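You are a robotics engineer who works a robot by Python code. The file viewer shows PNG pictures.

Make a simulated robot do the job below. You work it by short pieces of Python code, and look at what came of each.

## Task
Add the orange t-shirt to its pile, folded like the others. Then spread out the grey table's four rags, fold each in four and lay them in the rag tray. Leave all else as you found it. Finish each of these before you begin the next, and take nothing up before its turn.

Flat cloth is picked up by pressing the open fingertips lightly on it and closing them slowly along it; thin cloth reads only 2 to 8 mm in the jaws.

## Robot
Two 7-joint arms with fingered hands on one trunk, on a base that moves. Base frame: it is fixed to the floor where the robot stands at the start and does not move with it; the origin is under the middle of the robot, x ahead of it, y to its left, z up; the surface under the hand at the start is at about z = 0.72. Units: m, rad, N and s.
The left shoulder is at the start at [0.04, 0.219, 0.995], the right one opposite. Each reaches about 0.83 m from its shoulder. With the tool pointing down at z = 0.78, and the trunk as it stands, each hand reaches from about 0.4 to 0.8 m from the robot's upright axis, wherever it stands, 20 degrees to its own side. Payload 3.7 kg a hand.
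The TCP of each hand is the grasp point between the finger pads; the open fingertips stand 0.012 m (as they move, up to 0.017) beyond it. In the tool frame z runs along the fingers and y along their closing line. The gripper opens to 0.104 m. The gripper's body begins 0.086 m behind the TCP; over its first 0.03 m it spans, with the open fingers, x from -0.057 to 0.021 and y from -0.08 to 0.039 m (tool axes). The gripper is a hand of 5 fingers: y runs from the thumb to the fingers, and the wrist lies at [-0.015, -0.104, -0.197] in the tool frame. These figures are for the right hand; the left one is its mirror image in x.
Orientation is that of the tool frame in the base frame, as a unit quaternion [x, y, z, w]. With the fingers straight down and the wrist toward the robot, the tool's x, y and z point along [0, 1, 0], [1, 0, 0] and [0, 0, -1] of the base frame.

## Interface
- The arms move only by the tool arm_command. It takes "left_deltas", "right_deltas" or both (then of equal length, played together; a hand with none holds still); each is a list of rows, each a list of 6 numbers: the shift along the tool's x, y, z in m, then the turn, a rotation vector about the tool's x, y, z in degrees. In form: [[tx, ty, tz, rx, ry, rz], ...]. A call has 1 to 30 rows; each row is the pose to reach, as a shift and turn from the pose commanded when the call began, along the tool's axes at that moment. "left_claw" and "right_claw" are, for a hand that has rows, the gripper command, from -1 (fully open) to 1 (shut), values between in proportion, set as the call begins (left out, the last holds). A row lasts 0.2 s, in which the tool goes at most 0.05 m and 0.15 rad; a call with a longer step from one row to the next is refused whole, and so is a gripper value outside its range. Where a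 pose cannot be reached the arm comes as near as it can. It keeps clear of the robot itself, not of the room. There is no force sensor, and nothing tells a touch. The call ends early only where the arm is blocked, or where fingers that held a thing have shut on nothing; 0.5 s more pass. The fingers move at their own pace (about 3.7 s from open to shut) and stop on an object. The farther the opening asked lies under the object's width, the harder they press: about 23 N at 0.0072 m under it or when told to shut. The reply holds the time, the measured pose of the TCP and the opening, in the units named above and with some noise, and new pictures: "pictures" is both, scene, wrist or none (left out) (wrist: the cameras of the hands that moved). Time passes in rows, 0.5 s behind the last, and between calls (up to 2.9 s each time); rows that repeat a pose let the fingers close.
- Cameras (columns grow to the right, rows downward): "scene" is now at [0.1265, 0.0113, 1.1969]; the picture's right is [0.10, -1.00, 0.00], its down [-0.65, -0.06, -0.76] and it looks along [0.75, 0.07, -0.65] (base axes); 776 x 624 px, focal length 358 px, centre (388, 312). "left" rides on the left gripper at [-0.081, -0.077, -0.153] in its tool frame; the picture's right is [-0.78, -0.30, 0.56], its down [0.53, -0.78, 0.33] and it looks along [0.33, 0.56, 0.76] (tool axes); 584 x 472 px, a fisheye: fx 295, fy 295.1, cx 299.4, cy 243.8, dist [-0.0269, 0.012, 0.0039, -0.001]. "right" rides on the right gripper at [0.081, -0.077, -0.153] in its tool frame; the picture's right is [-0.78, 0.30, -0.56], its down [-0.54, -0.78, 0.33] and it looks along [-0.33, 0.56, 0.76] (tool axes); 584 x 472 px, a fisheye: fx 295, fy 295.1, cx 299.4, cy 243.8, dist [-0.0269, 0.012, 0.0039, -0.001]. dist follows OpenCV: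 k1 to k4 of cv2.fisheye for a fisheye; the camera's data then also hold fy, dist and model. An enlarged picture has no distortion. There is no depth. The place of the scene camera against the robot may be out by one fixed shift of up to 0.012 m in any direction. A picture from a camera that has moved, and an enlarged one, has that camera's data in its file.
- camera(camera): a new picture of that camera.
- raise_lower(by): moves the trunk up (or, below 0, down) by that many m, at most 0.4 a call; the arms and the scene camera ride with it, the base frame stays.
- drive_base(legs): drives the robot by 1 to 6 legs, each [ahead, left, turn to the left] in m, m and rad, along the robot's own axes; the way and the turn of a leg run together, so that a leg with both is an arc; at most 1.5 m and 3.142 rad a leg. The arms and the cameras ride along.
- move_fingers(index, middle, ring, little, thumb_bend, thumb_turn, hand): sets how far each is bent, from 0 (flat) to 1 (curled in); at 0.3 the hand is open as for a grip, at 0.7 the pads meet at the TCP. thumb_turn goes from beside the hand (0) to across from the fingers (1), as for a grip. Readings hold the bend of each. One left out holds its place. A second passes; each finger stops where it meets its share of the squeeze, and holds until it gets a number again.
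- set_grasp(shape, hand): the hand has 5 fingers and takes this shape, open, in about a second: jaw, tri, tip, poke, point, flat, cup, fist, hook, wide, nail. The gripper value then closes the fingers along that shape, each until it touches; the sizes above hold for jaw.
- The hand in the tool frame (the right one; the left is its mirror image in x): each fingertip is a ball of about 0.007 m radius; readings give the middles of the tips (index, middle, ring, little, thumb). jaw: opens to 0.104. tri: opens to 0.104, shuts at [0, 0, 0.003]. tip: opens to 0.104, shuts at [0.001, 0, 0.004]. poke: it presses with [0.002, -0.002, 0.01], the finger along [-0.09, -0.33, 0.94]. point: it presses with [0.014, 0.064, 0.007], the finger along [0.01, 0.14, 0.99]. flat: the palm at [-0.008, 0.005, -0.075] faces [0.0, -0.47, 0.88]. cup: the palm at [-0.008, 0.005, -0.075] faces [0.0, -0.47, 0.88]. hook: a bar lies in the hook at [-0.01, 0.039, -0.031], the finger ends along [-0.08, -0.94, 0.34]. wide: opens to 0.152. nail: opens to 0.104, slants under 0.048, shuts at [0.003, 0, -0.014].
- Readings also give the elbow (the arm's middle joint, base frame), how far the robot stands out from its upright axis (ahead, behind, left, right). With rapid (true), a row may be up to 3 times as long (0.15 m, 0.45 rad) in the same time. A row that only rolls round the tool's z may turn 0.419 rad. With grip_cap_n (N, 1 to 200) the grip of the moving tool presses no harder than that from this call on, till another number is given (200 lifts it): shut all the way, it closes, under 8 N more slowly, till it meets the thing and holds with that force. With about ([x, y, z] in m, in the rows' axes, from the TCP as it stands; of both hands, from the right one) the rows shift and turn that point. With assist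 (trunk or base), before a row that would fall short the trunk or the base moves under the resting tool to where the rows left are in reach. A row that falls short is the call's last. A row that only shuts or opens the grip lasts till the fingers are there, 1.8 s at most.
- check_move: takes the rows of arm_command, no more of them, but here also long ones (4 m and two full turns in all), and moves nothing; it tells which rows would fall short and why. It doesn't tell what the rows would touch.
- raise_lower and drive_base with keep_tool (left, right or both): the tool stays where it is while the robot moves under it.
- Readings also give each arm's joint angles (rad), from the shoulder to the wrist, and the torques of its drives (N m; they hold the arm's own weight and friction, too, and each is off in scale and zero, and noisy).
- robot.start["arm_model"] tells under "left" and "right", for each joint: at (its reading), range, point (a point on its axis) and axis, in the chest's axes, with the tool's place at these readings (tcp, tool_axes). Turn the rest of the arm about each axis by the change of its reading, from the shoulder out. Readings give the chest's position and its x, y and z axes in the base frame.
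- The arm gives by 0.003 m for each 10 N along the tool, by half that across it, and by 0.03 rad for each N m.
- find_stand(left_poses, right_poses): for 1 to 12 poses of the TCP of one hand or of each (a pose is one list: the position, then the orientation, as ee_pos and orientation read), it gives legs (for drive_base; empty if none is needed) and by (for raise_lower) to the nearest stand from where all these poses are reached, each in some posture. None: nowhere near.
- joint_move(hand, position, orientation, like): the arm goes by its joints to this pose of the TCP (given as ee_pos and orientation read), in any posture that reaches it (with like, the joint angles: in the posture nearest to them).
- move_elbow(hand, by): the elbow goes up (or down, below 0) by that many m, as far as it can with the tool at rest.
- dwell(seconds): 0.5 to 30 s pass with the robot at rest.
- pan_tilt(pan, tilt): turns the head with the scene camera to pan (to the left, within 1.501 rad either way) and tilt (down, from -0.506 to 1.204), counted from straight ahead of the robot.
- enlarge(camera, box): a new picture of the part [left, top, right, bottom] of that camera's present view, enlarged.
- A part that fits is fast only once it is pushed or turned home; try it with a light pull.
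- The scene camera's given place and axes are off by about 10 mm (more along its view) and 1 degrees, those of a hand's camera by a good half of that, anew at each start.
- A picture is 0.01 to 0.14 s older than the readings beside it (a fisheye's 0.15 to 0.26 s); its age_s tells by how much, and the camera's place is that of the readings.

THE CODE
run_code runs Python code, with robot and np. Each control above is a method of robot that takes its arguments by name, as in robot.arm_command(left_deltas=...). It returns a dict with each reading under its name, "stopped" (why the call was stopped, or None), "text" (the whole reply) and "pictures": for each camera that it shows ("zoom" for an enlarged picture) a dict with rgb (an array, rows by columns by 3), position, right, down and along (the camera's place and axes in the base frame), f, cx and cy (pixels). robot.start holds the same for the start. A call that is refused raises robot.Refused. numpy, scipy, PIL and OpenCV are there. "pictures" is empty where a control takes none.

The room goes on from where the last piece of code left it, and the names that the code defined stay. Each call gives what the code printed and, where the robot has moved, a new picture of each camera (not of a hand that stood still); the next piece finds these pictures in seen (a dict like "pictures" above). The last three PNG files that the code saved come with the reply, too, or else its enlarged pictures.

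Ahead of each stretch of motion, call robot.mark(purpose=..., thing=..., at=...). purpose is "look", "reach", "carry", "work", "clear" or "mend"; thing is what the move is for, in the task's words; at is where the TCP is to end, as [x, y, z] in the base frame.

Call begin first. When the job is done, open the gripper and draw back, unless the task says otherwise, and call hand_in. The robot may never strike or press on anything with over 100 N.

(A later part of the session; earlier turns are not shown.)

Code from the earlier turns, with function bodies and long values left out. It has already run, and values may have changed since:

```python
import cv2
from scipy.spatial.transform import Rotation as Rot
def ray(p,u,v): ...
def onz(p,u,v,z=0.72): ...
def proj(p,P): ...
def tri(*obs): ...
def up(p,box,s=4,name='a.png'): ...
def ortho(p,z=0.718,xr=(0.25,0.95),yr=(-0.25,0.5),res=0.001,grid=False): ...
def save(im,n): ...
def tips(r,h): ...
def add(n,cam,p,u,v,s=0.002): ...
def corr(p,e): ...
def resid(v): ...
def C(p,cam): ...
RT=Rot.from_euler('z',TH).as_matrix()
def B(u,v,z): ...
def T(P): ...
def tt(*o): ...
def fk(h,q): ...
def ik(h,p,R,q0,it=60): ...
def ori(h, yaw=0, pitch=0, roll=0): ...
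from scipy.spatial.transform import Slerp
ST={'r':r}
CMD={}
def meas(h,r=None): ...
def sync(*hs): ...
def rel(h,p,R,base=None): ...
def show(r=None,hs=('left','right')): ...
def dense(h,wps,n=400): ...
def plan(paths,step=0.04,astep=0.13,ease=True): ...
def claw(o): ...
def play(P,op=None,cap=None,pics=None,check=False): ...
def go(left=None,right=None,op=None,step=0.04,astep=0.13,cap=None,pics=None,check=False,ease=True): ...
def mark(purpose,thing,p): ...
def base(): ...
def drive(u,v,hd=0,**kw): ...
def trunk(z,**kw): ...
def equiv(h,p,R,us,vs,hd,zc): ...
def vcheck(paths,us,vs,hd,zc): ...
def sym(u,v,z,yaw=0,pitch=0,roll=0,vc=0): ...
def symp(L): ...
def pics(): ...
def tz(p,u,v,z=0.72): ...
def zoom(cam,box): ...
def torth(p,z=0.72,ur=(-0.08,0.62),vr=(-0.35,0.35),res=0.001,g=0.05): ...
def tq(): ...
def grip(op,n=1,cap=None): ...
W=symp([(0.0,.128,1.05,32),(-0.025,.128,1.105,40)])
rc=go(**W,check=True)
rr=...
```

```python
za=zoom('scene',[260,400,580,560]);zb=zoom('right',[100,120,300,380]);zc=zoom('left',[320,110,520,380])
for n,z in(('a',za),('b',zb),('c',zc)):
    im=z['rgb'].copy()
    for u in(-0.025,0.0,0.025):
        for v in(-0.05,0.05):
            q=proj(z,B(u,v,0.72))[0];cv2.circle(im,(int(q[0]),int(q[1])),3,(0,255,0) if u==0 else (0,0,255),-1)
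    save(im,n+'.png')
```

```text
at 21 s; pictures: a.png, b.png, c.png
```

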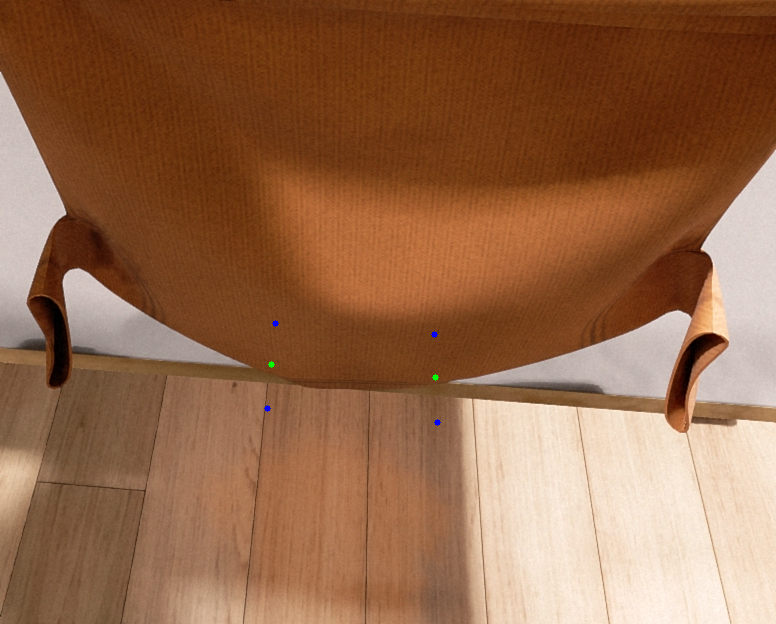

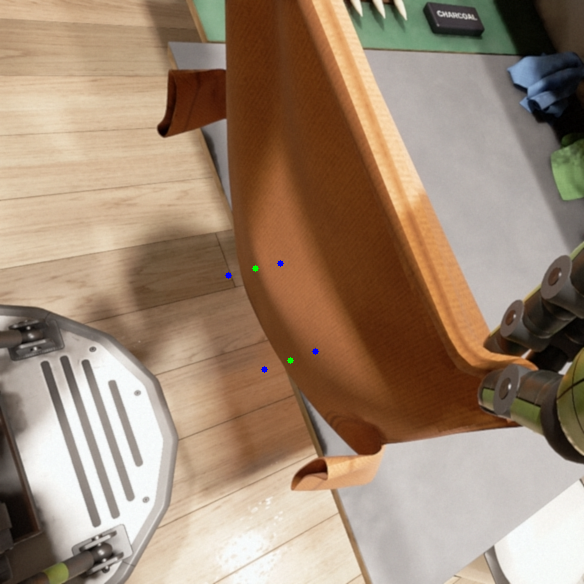

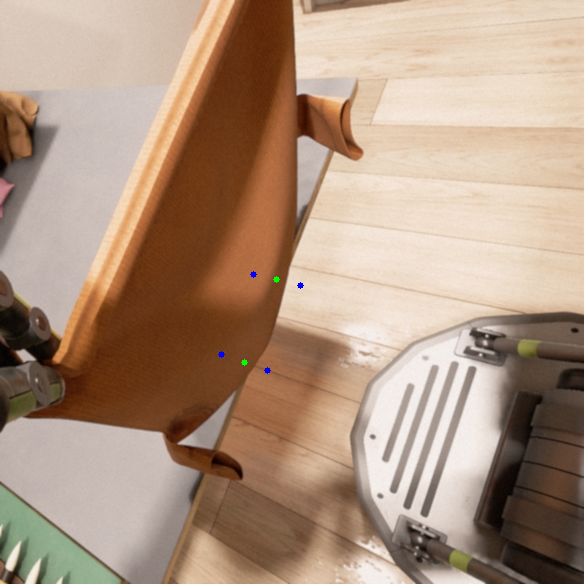

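```python
W=symp([(-0.04,.128,1.09,40),(-0.035,.128,1.065,39),(0.09,.128,1.02,30),(0.2,.128,.93,20),(0.3,.128,.83,14),(0.385,.128,.75,8)])
rc=go(**W,check=True,step=0.03)
if 'every row' in rc['text']:
    mark('work','orange t-shirt',(0.385,-0.128,0.75))
    rr=go(**W,step=0.03)
show()
```

```text
20 rows: every row is in reach
left fingertips at the last pose, as now bent (base frame): [[0.71, 0.206, 0.746], [0.713, 0.226, 0.747], [0.713, 0.242, 0.75], [0.719, 0.256, 0.763], [0.699, 0.216, 0.747]]
right fingertips at the last pose, as now bent (base frame): [[0.686, -0.033, 0.745], [0.686, -0.051, 0.745], [0.681, -0.067, 0.749], [0.683, -0.083, 0.762], [0.672, -0.04, 0.746]]
left p [0.3853 0.1278 0.7511] err [ 0.3 -0.2  1.1] ang 0.1 open 0.0 q [1.262, 0.162, -1.19, 0.606, 0.925, -0.88, 0.342] elb [0.0052 0.254  0.9811]
right p [ 0.3858 -0.1281  0.7505] err [ 0.8 -0.1  0.5] ang 0.2 open 0.0 q [1.293, 0.183, -1.312, 0.607, -2.103, 0.84, -2.787] elb [ 0.0067 -0.2558  0.9891]
t 26.0 stopped None chest [-0.3339  0.0023  1.0697]
at 26 s; pictures: scene, right, left
```

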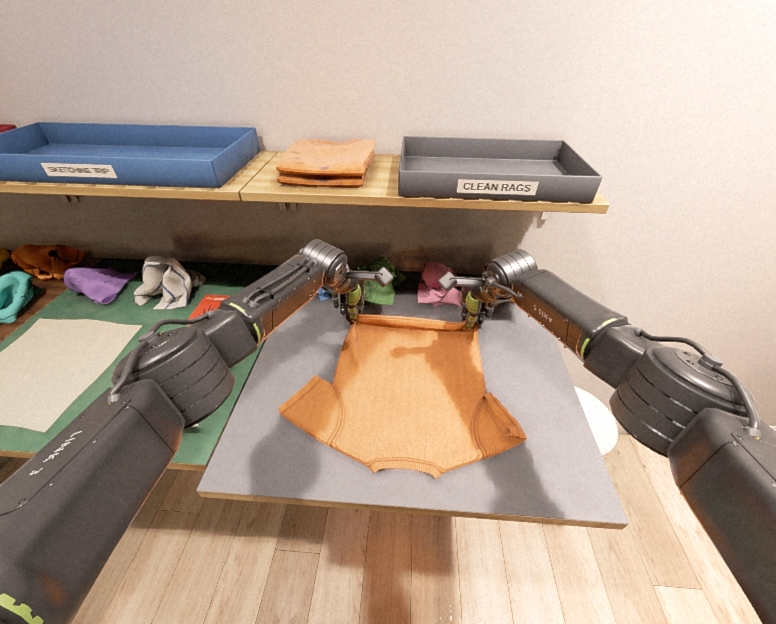

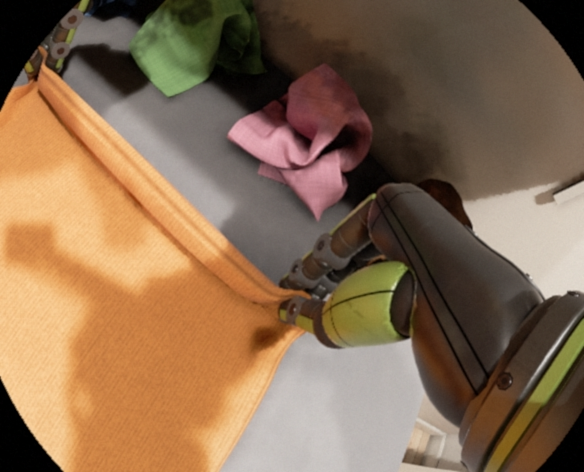

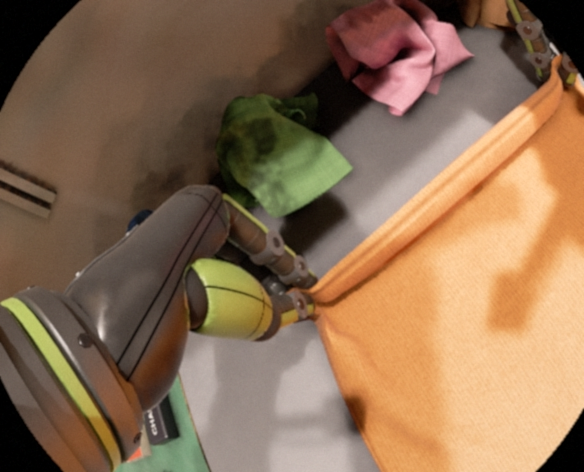

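```python
mark('clear','orange t-shirt',(0.39,-0.128,0.745))
rr=go(**symp([(0.39,.128,.743,8)]),op={'left':0.04,'right':0.04},step=0.002)
show()
zoom('right',[185,195,385,395]);zoom('left',[215,195,415,395]);zoom('scene',[260,290,560,500]);
```

```text
left p [0.3895 0.1283 0.7441] err [-0.5  0.3  1.1] ang 0.3 open 0.0397 q [1.262, 0.127, -1.182, 0.527, 0.937, -0.846, 0.298] elb [0.0066 0.2429 0.9809]
right p [ 0.3888 -0.1288  0.7431] err [-1.2 -0.8  0.1] ang 0.2 open 0.04 q [1.288, 0.155, -1.307, 0.546, -2.091, 0.815, -2.822] elb [ 0.0079 -0.2476  0.9869]
t 28.3 stopped None chest [-0.3338  0.0022  1.0696]
at 28 s; pictures: scene, right, left, 052_zoom.png, 053_zoom.png, 054_zoom.png
```

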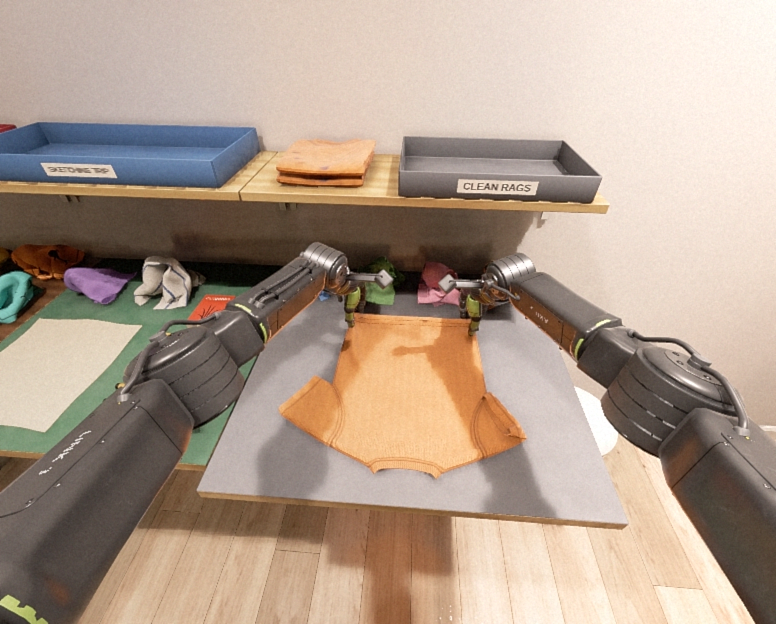

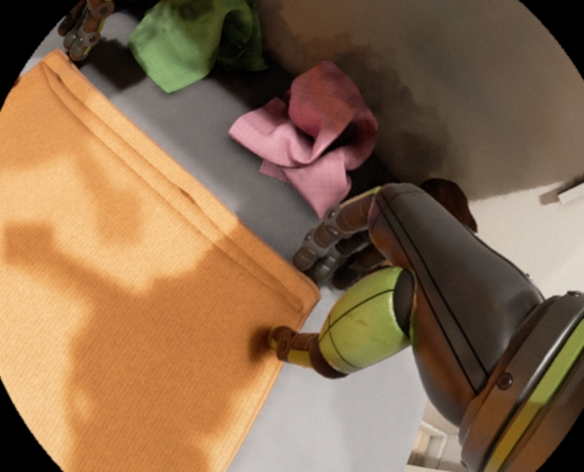

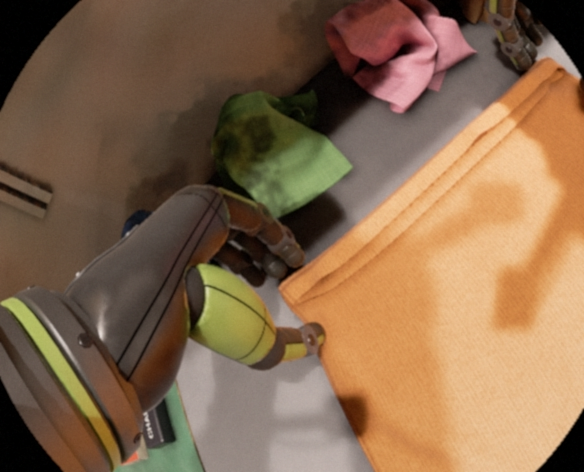

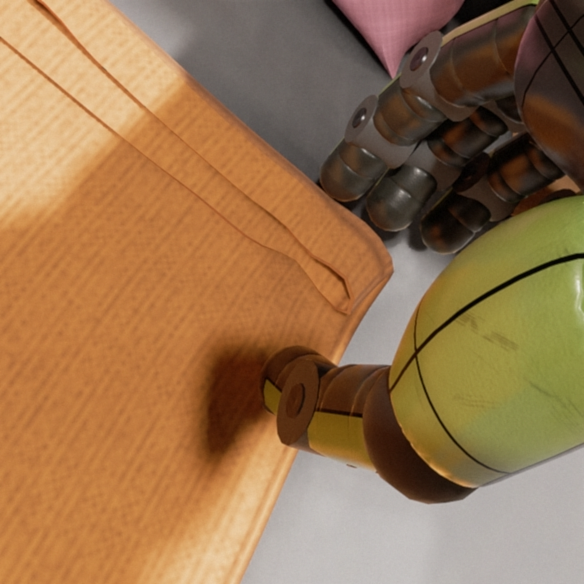

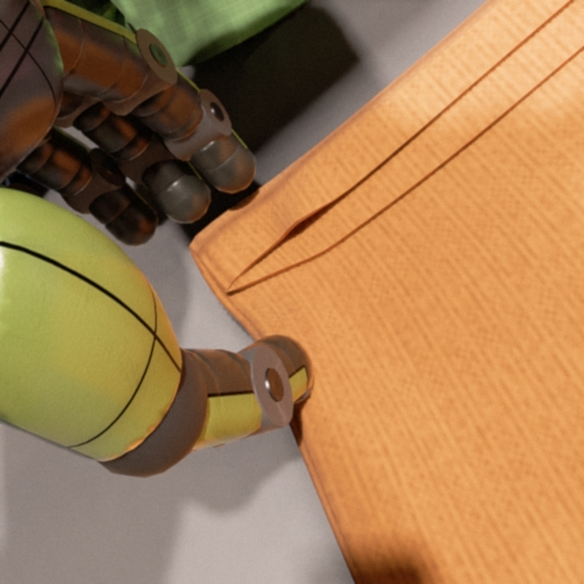

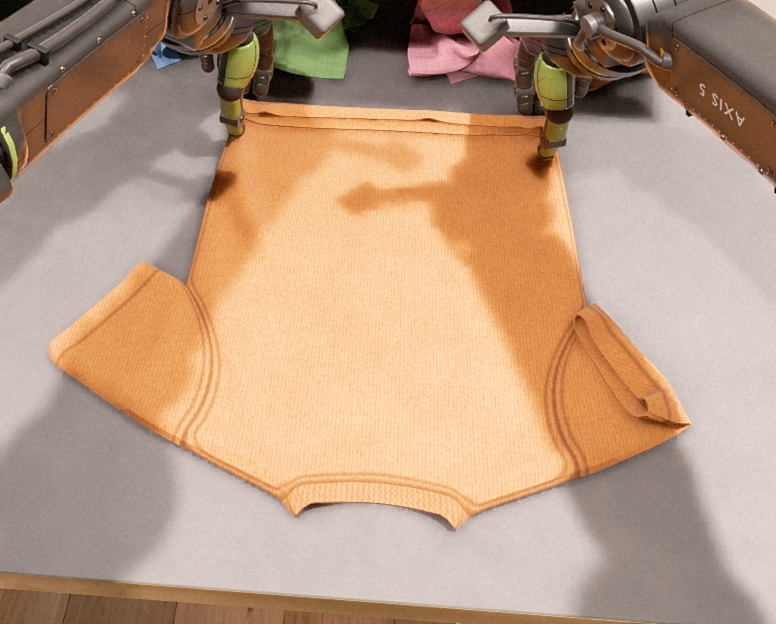

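```python
zz=zoom('scene',[260,290,560,500])
save(torth(zz,0.722,(-0.02,0.5),(-0.3,0.3),0.0007),'a.png')
def segd(a,b,c,d):
    s=np.linspace(0,1,25)[:,None];A=a+(b-a)*s;Cc=c+(d-c)*s
    return np.linalg.norm(A[:,None]-Cc[None],axis=2).min()
for (us,vs,hd,zc) in[(-0.23,-0.25,35,1.07),(-0.25,-0.2,30,1.07),(-0.22,-0.28,40,1.07)]:
    print(us,vs,hd)
    Wr=[((0.385,-0.135,.73),ori('right',55)),((0.385,-0.03,.75),ori('right',55)),((0.385,0.135,.73),ori('right',45)),((0.385,0.03,.75),ori('right',45))]
    Wl=[((0.15,-0.19,.73),ori('left',30)),((0.15,0.04,.75),ori('left',10)),((0.15,0.19,.73),ori('left',-45)),((0.15,-0.04,.75),ori('left',-30))]
    vcheck({'left':Wl,'right':Wr},us,vs,hd,zc)
```

```text
-0.23 -0.25 35
right hand would fall short: row 3 (row 3: the arm is stretched; short by 0.008 m and 0.0 rad; another posture of the arm reaches the last pose; with assist the robot looks for a place from which the rows are in reach)
left fingertips at the last pose, as now bent (base frame): [[0.426, 0.062, 0.746], [0.43, 0.079, 0.746], [0.434, 0.096, 0.75], [0.439, 0.11, 0.762], [0.374, 0.079, 0.747]]
right fingertips at the last pose, as now bent (base frame): [[0.651, -0.02, 0.746], [0.652, -0.037, 0.746], [0.654, -0.053, 0.749], [0.656, -0.068, 0.762], [0.596, -0.03, 0.747]]
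-0.25 -0.2 30
right hand would fall short: row 3 (row 3: joint 7 at its end (1 is at the shoulder); short by 0.005 m and 0.0 rad; another posture of the arm reaches the last pose; with assist the robot looks for a place from which the rows are in reach)
left fingertips at the last pose, as now bent (base frame): [[0.42, 0.05, 0.746], [0.422, 0.067, 0.746], [0.425, 0.083, 0.75], [0.428, 0.098, 0.762], [0.366, 0.061, 0.747]]
right fingertips at the last pose, as now bent (base frame): [[0.651, -0.013, 0.746], [0.654, -0.029, 0.746], [0.657, -0.045, 0.749], [0.66, -0.06, 0.762], [0.598, -0.027, 0.747]]
-0.22 -0.28 40
right hand would fall short: row 3 (row 3: the arm is stretched; short by 0.005 m and 0.0 rad; another posture of the arm reaches the last pose; with assist the robot looks for a place from which the rows are in reach)
left fingertips at the last pose, as now bent (base frame): [[0.431, 0.052, 0.746], [0.435, 0.068, 0.746], [0.441, 0.084, 0.75], [0.447, 0.098, 0.762], [0.379, 0.072, 0.747]]
right fingertips at the last pose, as now bent (base frame): [[0.647, -0.05, 0.746], [0.646, -0.067, 0.746], [0.647, -0.083, 0.749], [0.648, -0.098, 0.762], [0.592, -0.055, 0.747]]
at 28 s; pictures: scene, a.png
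```

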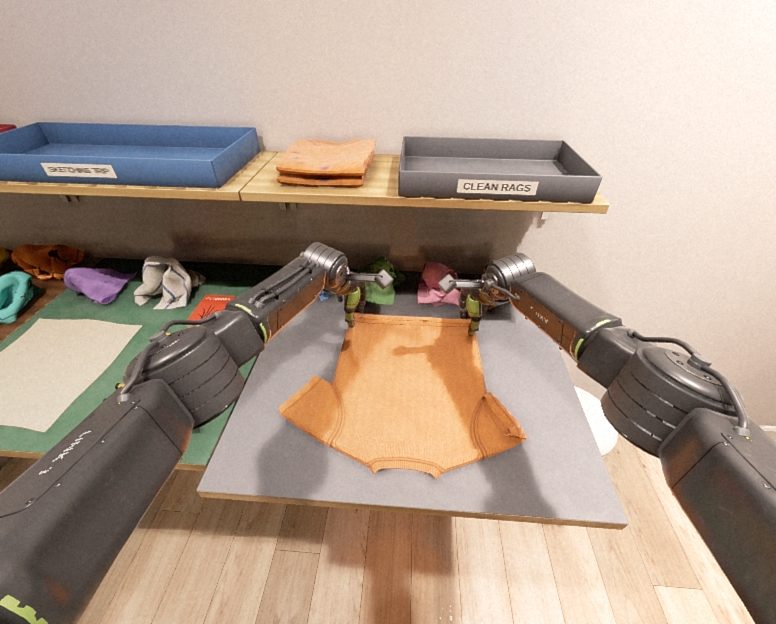

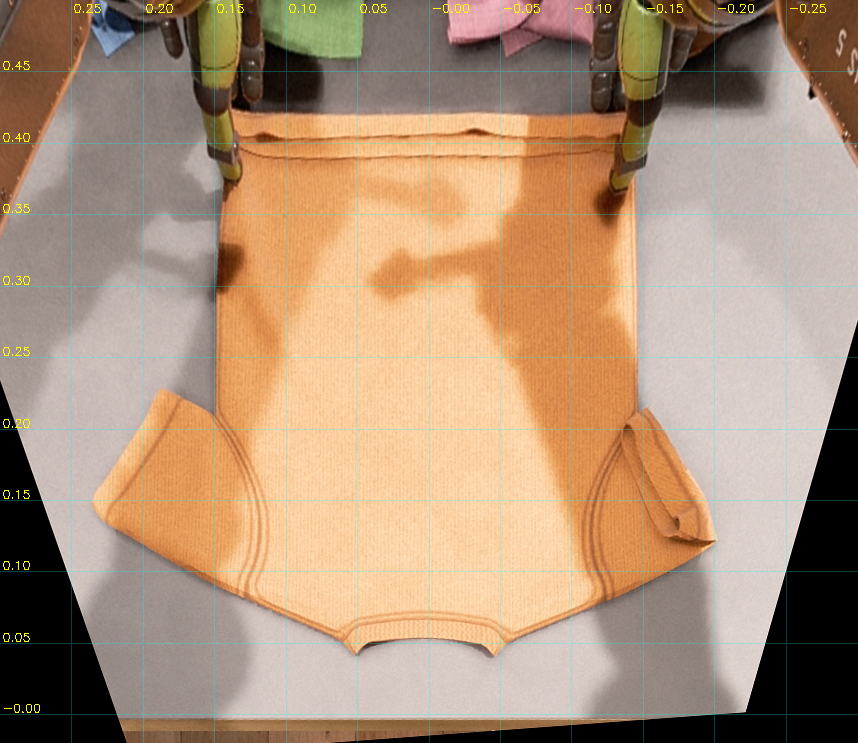

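```python
def chestT():
    r_=ST['r'];return T(np.array(r_['chest position'])),RT.T@np.array(r_['chest axes']).T
def ikT(h,p,R,q0):
    c,Rc=chestT();q,e,pts=ik(h,Rc.T@(np.array(p)-c),Rc.T@R,q0);return q,e,pts@Rc.T+c
def fkT(h,q):
    c,Rc=chestT();p,R,pts,_=fk(h,q);return Rc@p+c,Rc@R,pts@Rc.T+c
q0=np.array(ST['r']['right_joint angles'])
A=((0.2,-0.25,0.9),ori('right',10,45));Bp=((0.22,-0.25,0.88),ori('right',30,25))
qa=q0
for s in np.linspace(0,1,8)[1:]:
    p=CMD['right'][0]*(1-s)+np.array(A[0])*s;R=Slerp([0,1],Rot.from_matrix([CMD['right'][1],A[1]]))(s).as_matrix()
    qa,e,_=ikT('right',p,R,qa)
print(qa,e)
qf=qa.copy();qf[4]+=np.pi;qf[5]*=-1;qf[6]+=np.pi
qb,e,_=ikT('right',*Bp,qf);print(qb,e)
for s in np.linspace(0,1,11):
    p,R,pts=fkT('right',qa*(1-s)+qb*s);print(round(s,1),p,'cam',p+R@[0.081,-0.077,-0.153],'wr',pts[5])
```

```text
[ 0.1458  0.6764 -0.0917  2.1827 -2.8132  0.7512 -2.7174] 4.2803417397354476e-05
[ 0.6018  0.988  -0.4673  1.8648  1.1525 -0.8117  0.007 ] 5.066221972256928e-05
0.0 [ 0.2  -0.25  0.9 ] cam [ 0.0258 -0.1985  0.9537] wr [-0.0075 -0.3019  0.9656]
0.1 [ 0.1847 -0.179   0.9326] cam [ 0.0157 -0.2048  1.0143] wr [ 0.0024 -0.3035  0.9693]
0.2 [ 0.1651 -0.1434  0.9887] cam [ 0.0235 -0.2449  1.0632] wr [ 0.0119 -0.3057  0.9732]
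0.3 [ 0.1579 -0.1474  1.0506] cam [ 0.0522 -0.3015  1.0819] wr [ 0.0211 -0.3087  0.9774]
0.4 [ 0.1717 -0.1833  1.0972] cam [ 0.0916 -0.3516  1.063 ] wr [ 0.03   -0.3123  0.9818]
0.5 [ 0.204  -0.2345  1.1124] cam [ 0.1253 -0.3766  1.015 ] wr [ 0.0384 -0.3168  0.9865]
0.6 [ 0.2431 -0.282   1.0904] cam [ 0.139  -0.3698  0.9586] wr [ 0.0464 -0.3221  0.9914]
0.7 [ 0.2732 -0.3104  1.0379] cam [ 0.129  -0.3375  0.9179] wr [ 0.0539 -0.3282  0.9967]
0.8 [ 0.2814 -0.3121  0.9718] cam [ 0.1032 -0.2955  0.9098] wr [ 0.061  -0.3352  1.0023]
0.9 [ 0.2625 -0.2889  0.9132] cam [ 0.0765 -0.2615  0.9364] wr [ 0.0674 -0.3431  1.0083]
1.0 [ 0.22 -0.25  0.88] cam [ 0.0631 -0.2471  0.9861] wr [ 0.0732 -0.352   1.0146]
at 28 s; pictures: none, as the robot has not moved
```

```python
mark('clear','orange t-shirt',(0.24,-0.24,0.92))
A=((0.24,-0.24,0.92),ori('right',25,60))
W=dict(left=[((0.38,.128,.78),ori('left',10)),((0.12,0.02,0.83),ori('left',60))],right=[((0.38,-.135,.78),ori('right',8,5)),A])
rc=go(**W,check=True)
if 'every row' in rc['text']:
    go(**W,op={'left':0.032,'right':0.032})
show()
qa=np.array(ST['r']['right_joint angles'])
qf=qa.copy();qf[4]+=np.pi;qf[5]*=-1;qf[6]+=np.pi
Bp=((0.23,-0.24,0.88),ori('right',35,35))
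qb,e,_=ikT('right',*Bp,qf);print(qb,e)
for s in np.linspace(0,1,11):
    p,R,pts=fkT('right',qa*(1-s)+qb*s);print(round(s,1),p,'cam',p+R@[0.081,-0.077,-0.153],'wr',pts[5])
```

```text
12 rows: every row is in reach
left fingertips at the last pose, as now bent (base frame): [[0.438, 0.107, 0.826], [0.454, 0.114, 0.826], [0.47, 0.12, 0.83], [0.484, 0.125, 0.842], [0.421, 0.16, 0.827]]
right fingertips at the last pose, as now bent (base frame): [[0.539, -0.126, 0.942], [0.545, -0.142, 0.942], [0.548, -0.157, 0.944], [0.543, -0.175, 0.951], [0.514, -0.14, 0.895]]
left p [0.119  0.0195 0.8297] err [-1.  -0.5 -0.3] ang 0.2 open 0.0326 q [1.182, 0.583, -1.223, 1.881, 1.185, -1.148, 0.18] elb [-0.0398  0.3799  0.973 ]
right p [ 0.2392 -0.2402  0.92  ] err [-0.8 -0.2 -0. ] ang 0.3 open 0.032 q [0.298, 0.934, -0.372, 1.89, -2.833, 0.072, -2.47] elb [-0.2225 -0.4675  0.89  ]
t 31.8 stopped None chest [-0.336   0.0012  1.0703]
[ 1.6805  1.193  -2.      1.8001  1.1262  0.0137  0.4053] 0.00023879537175568584
0.0 [ 0.2378 -0.2412  0.9207] cam [ 0.0486 -0.2402  0.9311] wr [ 0.042  -0.3493  0.9297]
0.1 [ 0.2265 -0.1896  0.9362] cam [ 0.0528 -0.2383  0.9941] wr [ 0.0537 -0.3318  0.9375]
0.2 [ 0.2179 -0.1577  0.9581] cam [ 0.0807 -0.2622  1.0366] wr [ 0.0627 -0.3183  0.9447]
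0.3 [ 0.2191 -0.1451  0.9777] cam [ 0.1242 -0.2949  1.0444] wr [ 0.0695 -0.3093  0.951 ]
0.4 [ 0.2308 -0.1476  0.9866] cam [ 0.1644 -0.3227  1.016 ] wr [ 0.0745 -0.305   0.9565]
0.5 [ 0.2477 -0.1604  0.9802] cam [ 0.1825 -0.3375  0.9635] wr [ 0.0782 -0.3053  0.9614]
0.6 [ 0.2615 -0.1787  0.9593] cam [ 0.1696 -0.3364  0.9085] wr [ 0.0805 -0.3101  0.9658]
0.7 [ 0.2657 -0.1983  0.9304] cam [ 0.1321 -0.3199  0.8732] wr [ 0.0816 -0.3191  0.97  ]
0.8 [ 0.2584 -0.2155  0.9024] cam [ 0.0884 -0.2934  0.8721] wr [ 0.0812 -0.3319  0.9741]
0.9 [ 0.244  -0.2289  0.8841] cam [ 0.0599 -0.2682  0.9058] wr [ 0.0793 -0.3478  0.978 ]
1.0 [ 0.23 -0.24  0.88] cam [ 0.0599 -0.26    0.9611] wr [ 0.0756 -0.3661  0.9816]
at 32 s; pictures: scene, right, left
```

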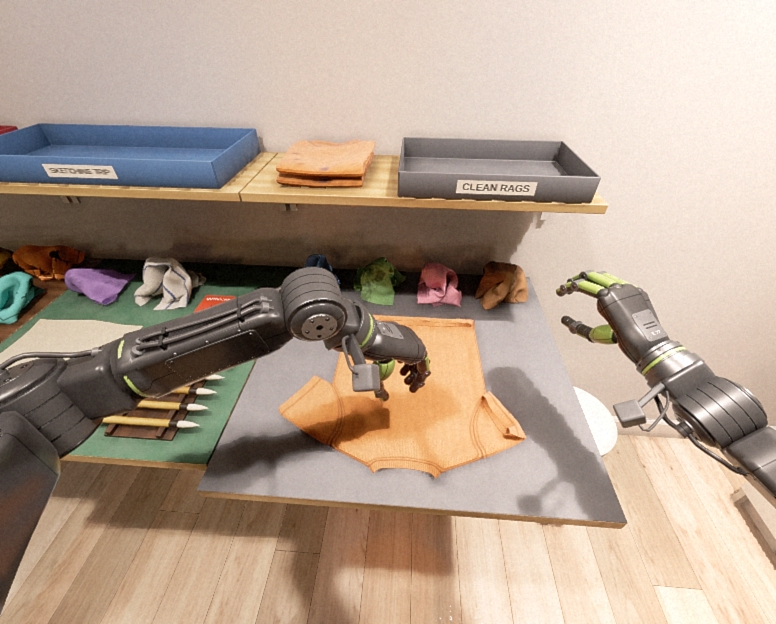

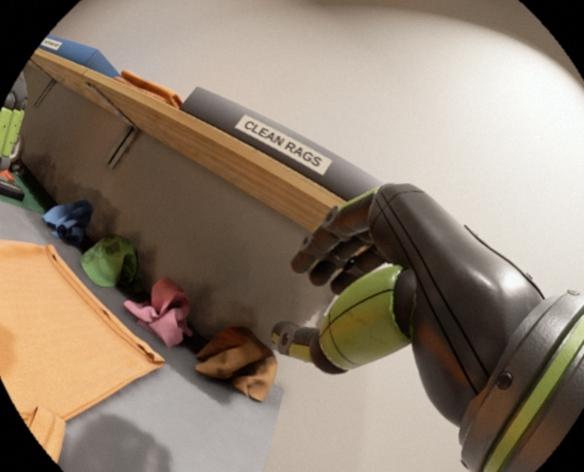

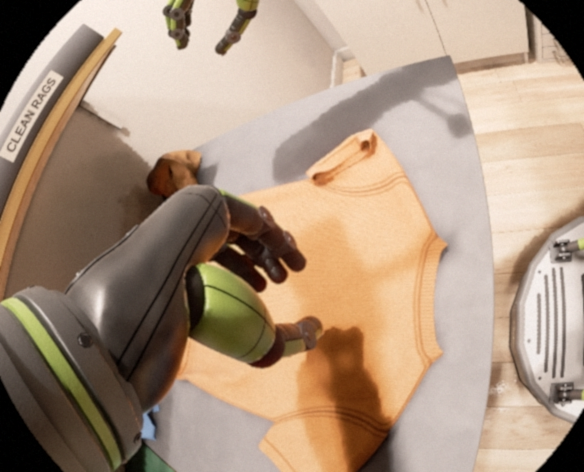

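```python
Bp=((0.22,-0.25,0.86),ori('right',35,15))
qb,e,_=ikT('right',*Bp,[0.7,0.9,-0.7,1.86,1.1,-0.9,0.1]);print(qb,e)
S_=[fkT('right',qa*(1-s)+qb*s) for s in np.linspace(0,1,21)]
pp=np.array([x[0] for x in S_]);cc=np.array([x[0]+x[1]@[0.081,-0.077,-0.153] for x in S_])
print(pp.min(0),pp.max(0),cc.min(0),cc.max(0))
if pp[:,0].max()<0.31 and pp[:,1].max()<-0.11:
    mark('reach','orange t-shirt',Bp[0])
    rr=robot.joint_move(hand='right',position=[float(x) for x in B(*Bp[0])],orientation=[float(x) for x in Rot.from_matrix(RT@Bp[1]).as_quat()],like=[float(x) for x in qb]);ST['r']=rr;sync('right');show()
for (us,vs,hd,zc) in[(-0.25,-0.2,30,1.07),(-0.27,-0.15,20,1.07)]:
    print(us,vs,hd)
    Wr=[((0.37,-0.135,.78),ori('right',75)),((0.37,-0.135,.73),ori('right',75)),((0.37,-0.08,.78),ori('right',72)),((0.37,-0.03,.75),ori('right',70))]
    Wl=[((0.16,-0.17,.78),ori('left',62)),((0.16,-0.17,.73),ori('left',62)),((0.16,-0.08,.82),ori('left',70)),((0.16,0.02,.75),ori('left',90))]
    vcheck({'left':Wl,'right':Wr},us,vs,hd,zc)
```

```text
[ 0.8029  0.9749 -0.6657  1.7376  1.2855 -0.9443 -0.1077] 0.00019994348583748906
[ 0.2199 -0.3959  0.8595] [ 0.3065 -0.2129  1.0878] [ 0.0453 -0.4398  0.893 ] [ 0.1413 -0.2402  1.0598]
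left p [0.1195 0.0199 0.8298] err [-0.5 -0.1 -0.2] ang 0.2 open 0.0326 q [1.183, 0.583, -1.222, 1.881, 1.187, -1.15, 0.18] elb [-0.0398  0.3798  0.972 ]
right p [ 0.2201 -0.2502  0.86  ] err [0. 0. 0.] ang 0.0 open 0.032 q [0.789, 0.976, -0.644, 1.749, 1.279, -0.949, -0.103] elb [-0.1538 -0.4733  0.949 ]
t 37.6 stopped None chest [-0.3356  0.001   1.0693]
-0.25 -0.2 30
every row is in reach
left fingertips at the last pose, as now bent (base frame): [[0.419, 0.086, 0.745], [0.433, 0.076, 0.745], [0.447, 0.066, 0.749], [0.457, 0.055, 0.761], [0.452, 0.121, 0.746]]
right fingertips at the last pose, as now bent (base frame): [[0.594, -0.044, 0.745], [0.603, -0.058, 0.745], [0.612, -0.071, 0.748], [0.623, -0.082, 0.761], [0.558, -0.076, 0.746]]
-0.27 -0.15 20
every row is in reach
left fingertips at the last pose, as now bent (base frame): [[0.422, 0.111, 0.745], [0.437, 0.103, 0.745], [0.453, 0.096, 0.749], [0.465, 0.086, 0.761], [0.448, 0.15, 0.746]]
right fingertips at the last pose, as now bent (base frame): [[0.616, 0.013, 0.745], [0.628, 0.0, 0.745], [0.639, -0.011, 0.748], [0.652, -0.02, 0.761], [0.587, -0.025, 0.746]]
at 38 s; pictures: scene, right
```

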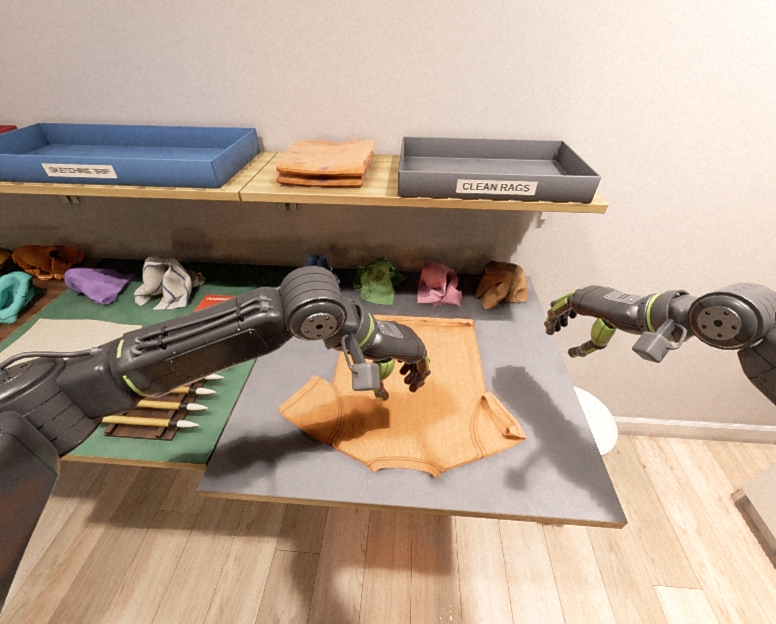

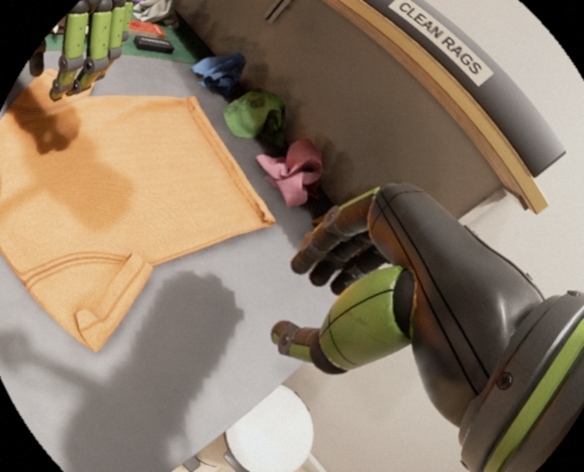

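```python
mark('reach','orange t-shirt',(0.368,-0.14,0.755))
drive(-0.265,-0.17,22)
W=dict(left=[((0.16,-0.15,0.79),ori('left',60)),((0.163,-0.173,0.755),ori('left',62))],right=[((0.363,-0.145,0.79),ori('right',76)),((0.368,-0.14,0.755),ori('right',80))])
rc=go(**W,check=True)
if 'every row' in rc['text']: go(**W)
show()
def tipsT(h):
    p,R=meas(h);return p+np.array(ST['r'][h+'_fingertips'])@R.T
def view(cam,ur,vr,res=0.0005,z=0.722,name='a.png',box=None,g=0.05):
    if box is None:
        p=C(robot.camera(camera=cam)['pictures'][cam],cam)
        q=proj(p,np.array([B(u,v,z) for u in ur for v in vr]));H,Wd=p['rgb'].shape[:2]
        box=[max(0,q[:,0].min()-5),max(0,q[:,1].min()-5),min(Wd,q[:,0].max()+5),min(H,q[:,1].max()+5)]
    p=zoom(cam,box)
    im=torth(p,z,ur,vr,res,g).copy()
    for h in('left','right'):
        for i,t in enumerate(tipsT(h)):
            if i in(0,1,4): cv2.circle(im,(int((vr[1]-t[1])/res),int((ur[1]-t[0])/res)),int(0.007/res),(255,0,0) if i==4 else (0,0,255),1)
    if name: save(im,name)
    return im
view('right',(0.25,0.47),(-0.22,0.0),name='a.png');view('left',(0.05,0.27),(-0.26,-0.04),name='b.png');
```

```text
base [-0.267 -0.173 22.   ] None
7 rows: every row is in reach
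left fingertips at the last pose, as now bent (base frame): [[0.459, -0.085, 0.751], [0.475, -0.079, 0.751], [0.491, -0.073, 0.755], [0.506, -0.07, 0.767], [0.447, -0.04, 0.752]]
right fingertips at the last pose, as now bent (base frame): [[0.664, -0.027, 0.751], [0.68, -0.031, 0.751], [0.696, -0.036, 0.754], [0.711, -0.037, 0.767], [0.657, -0.074, 0.752]]
left p [ 0.1629 -0.1738  0.7545] err [-0.1 -0.8 -0.5] ang 0.3 open 0.0326 q [1.103, 0.082, -1.384, 1.532, 1.155, -1.042, -0.098] elb [-0.0493  0.1609  0.9301]
right p [ 0.368  -0.1396  0.7548] err [ 0.   0.4 -0.2] ang 0.1 open 0.032 q [0.984, 0.597, -0.833, 1.15, 1.395, -1.185, -0.733] elb [ 0.132  -0.4247  0.932 ]
t 41.7 stopped None chest [-0.263  -0.1706  1.0694]
at 42 s; pictures: scene, right, left, a.png, b.png
```

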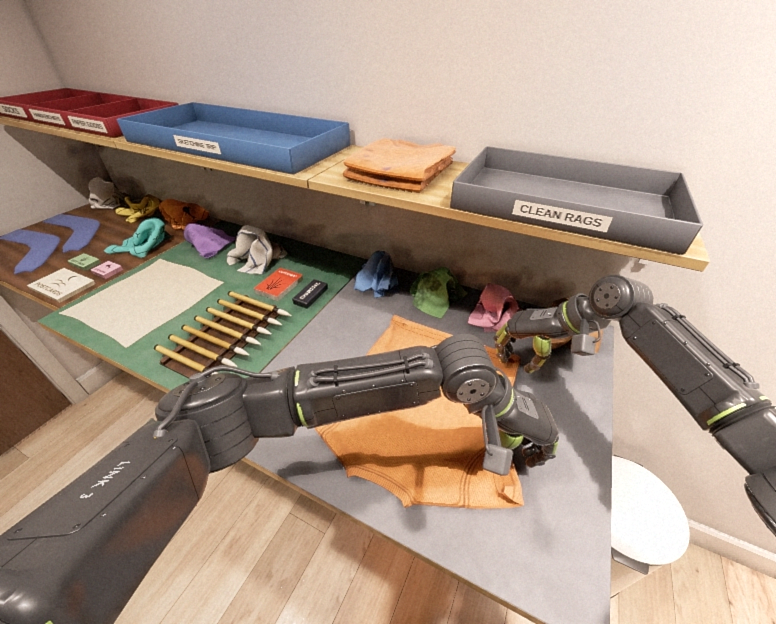

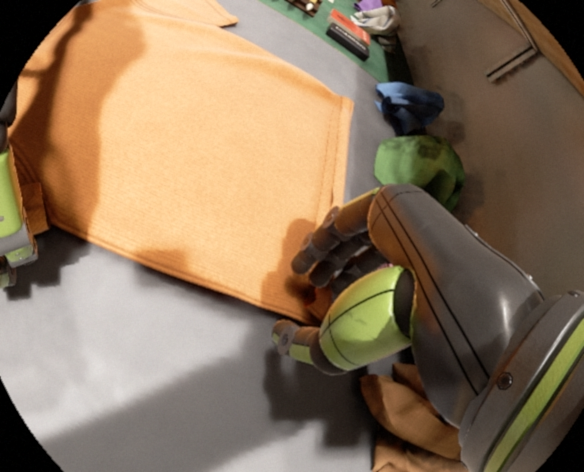

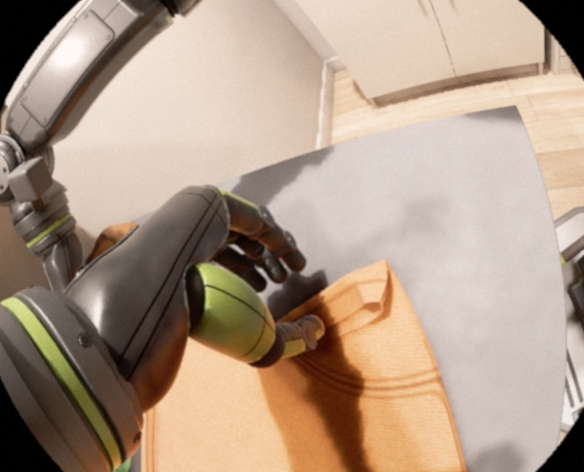

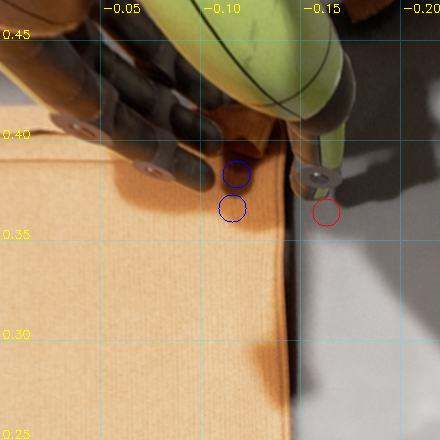

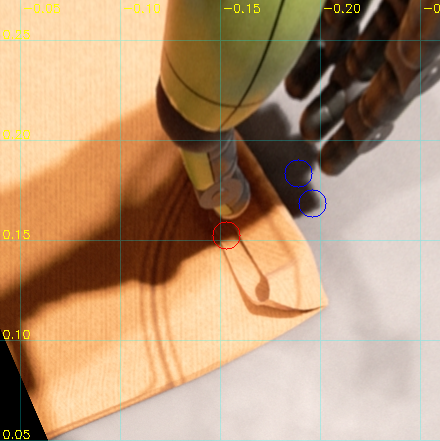

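```python
def pinch(spec,o=0.032,z=0.7295,n=6,frac=1.0):
    # spec: hand -> (u,v,R,side) side=+1: fingers stay, -1: thumb stays, 0: centre stays
    go(**{h:[((u,v,z),R)] for h,(u,v,R,s) in spec.items()},step=0.015)
    for h in spec: print(h,'touch err',np.round((meas(h)[0]-CMD[h][0])*1000,1))
    P={}
    for h,(u,v,R,s) in spec.items():
        d=R[:,1].copy();d[2]=0;d/=np.linalg.norm(d);p=CMD[h][0]
        P[h]=[(p+d*s*frac*o/2*min(1,(i+1)/n),R) for i in range(n+2)]
    rr=play(P,{h:0 for h in spec})
    for h in spec: print(h,'open',rr[h+'_opening'],'tips',rr[h+'_fingertips'])
    return rr
mark('reach','orange t-shirt',(0.37,-0.121,0.7295))
pinch({'right':(0.368,-0.137,ori('right',80),1),'left':(0.164,-0.173,ori('left',62),-1)})
show()
def hz(h): return zoom(h,[205,215,385,395] if h=='right' else [215,215,395,395])
hz('right');hz('left');
```

```text
right touch err [ 0.5 -0.2  3.3]
left touch err [-0.4 -0.3  1.9]
right open 0.0 tips [[0.0059, 0.0041, 0.0048], [-0.0106, 0.0025, 0.0037], [-0.0279, 0.0004, 0.0005], [-0.0422, 0.0005, -0.0125], [-0.0005, -0.0079, 0.0044]]
left open 0.0 tips [[-0.0069, 0.007, 0.0045], [0.0131, 0.0015, 0.0044], [0.0273, 0.0, 0.0], [0.0432, 0.002, -0.0134], [-0.0004, -0.0081, 0.0031]]
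left p [ 0.1576 -0.1592  0.7317] err [ 1.1 -0.4  2.2] ang 0.1 open 0.0 q [1.075, 0.131, -1.417, 1.543, 1.148, -0.988, -0.126] elb [-0.0585  0.173   0.9219]
right p [ 0.3711 -0.1204  0.7336] err [0.4 0.9 4.1] ang 0.3 open 0.0 q [0.981, 0.527, -0.841, 1.059, 1.375, -1.141, -0.771] elb [ 0.1319 -0.4047  0.924 ]
t 44.6 stopped None chest [-0.2642 -0.1708  1.0691]
at 45 s; pictures: scene, right, left, 078_zoom.png, 079_zoom.png
```

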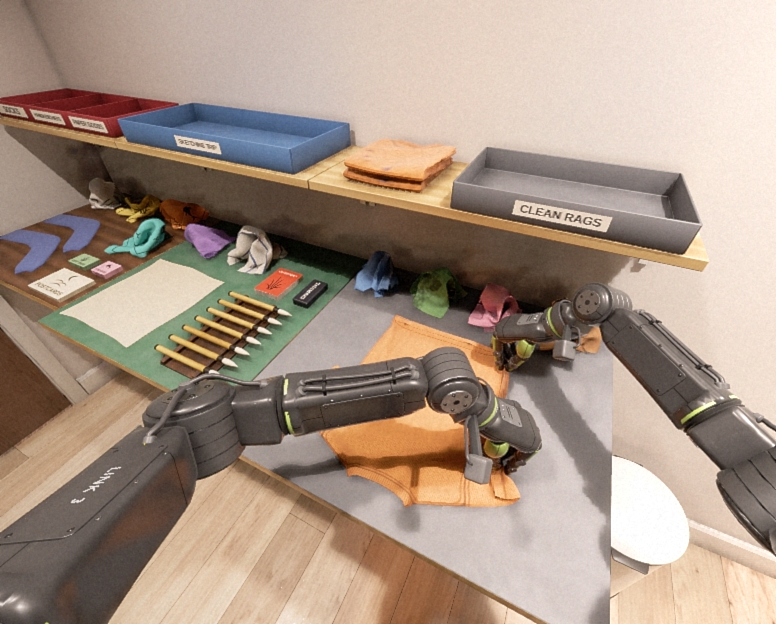

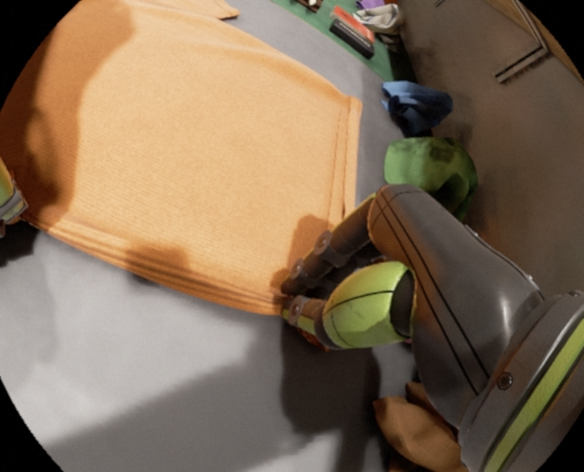

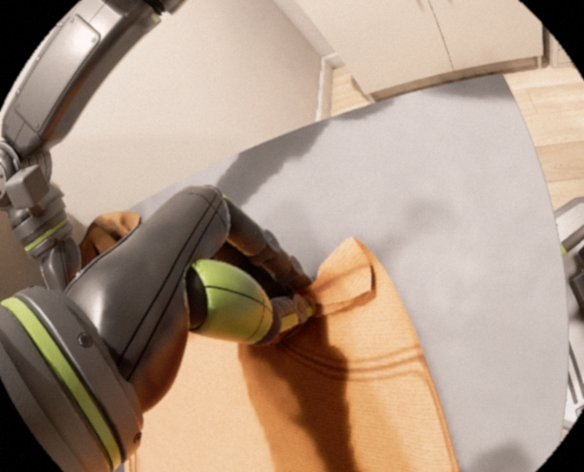

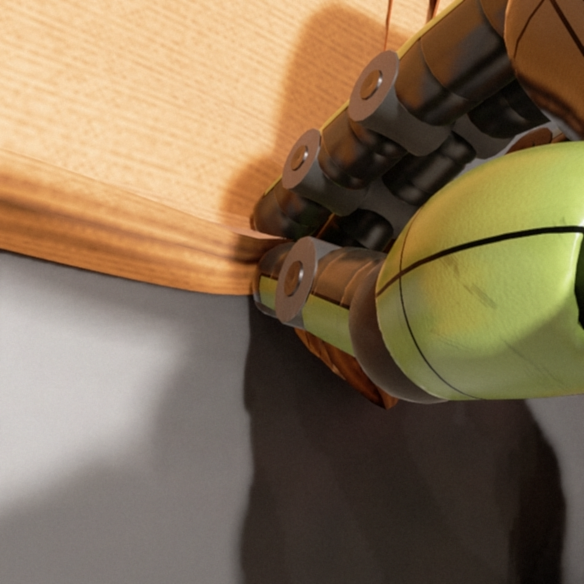

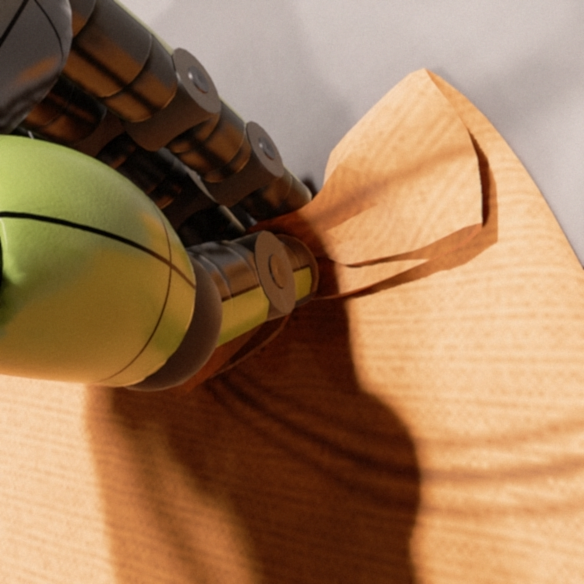

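```python
def arc(p0,p1,hgt,R0,R1,n=6):
    p0=np.array(p0,float);p1=np.array(p1,float);sl=Slerp([0,1],Rot.from_matrix([R0,R1]));out=[]
    for t in np.linspace(0,1,n+1)[1:]:
        s=(1-np.cos(np.pi*t))/2;p=p0+(p1-p0)*s;p[2]+=hgt*np.sin(np.pi*t);out.append((p,sl(s).as_matrix()))
    return out
W=dict(right=arc(CMD['right'][0],(0.372,-0.036,0.744),0.032,CMD['right'][1],ori('right',85,0,10)),left=arc(CMD['left'][0],(0.157,0.002,0.745),0.062,CMD['left'][1],ori('left',100)))
rc=go(**W,check=True,step=0.02)
if 'every row' in rc['text']:
    mark('work','orange t-shirt',(0.372,-0.036,0.744));go(**W,step=0.02)
show()
view('right',(0.0,0.47),(-0.2,0.25),0.0007,name='a.png',box=[0,0,584,472]);view('left',(0.0,0.47),(-0.2,0.25),0.0007,name='b.png',box=[0,0,584,472]);view('scene',(0.0,0.47),(-0.2,0.25),0.0007,name='c.png');
```

```text
12 rows: every row is in reach
left fingertips at the last pose, as now bent (base frame): [[0.459, 0.109, 0.74], [0.48, 0.108, 0.741], [0.495, 0.105, 0.745], [0.509, 0.099, 0.758], [0.469, 0.121, 0.742]]
right fingertips at the last pose, as now bent (base frame): [[0.674, 0.058, 0.739], [0.69, 0.053, 0.742], [0.704, 0.048, 0.748], [0.717, 0.046, 0.764], [0.678, 0.044, 0.74]]
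left p [0.1578 0.001  0.7448] err [ 0.8 -1.  -0.2] ang 0.4 open 0.0 q [1.136, 0.3, -1.26, 1.255, 1.737, -1.4, -1.292] elb [-0.077   0.2242  0.946 ]
right p [ 0.3725 -0.0363  0.7435] err [ 0.5 -0.3 -0.5] ang 0.4 open 0.0 q [1.045, 0.363, -0.916, 1.03, 1.203, -1.052, -0.744] elb [ 0.1381 -0.3487  0.929 ]
t 48.2 stopped None chest [-0.2629 -0.1696  1.0696]
at 48 s; pictures: scene, right, left, a.png, b.png, c.png
```

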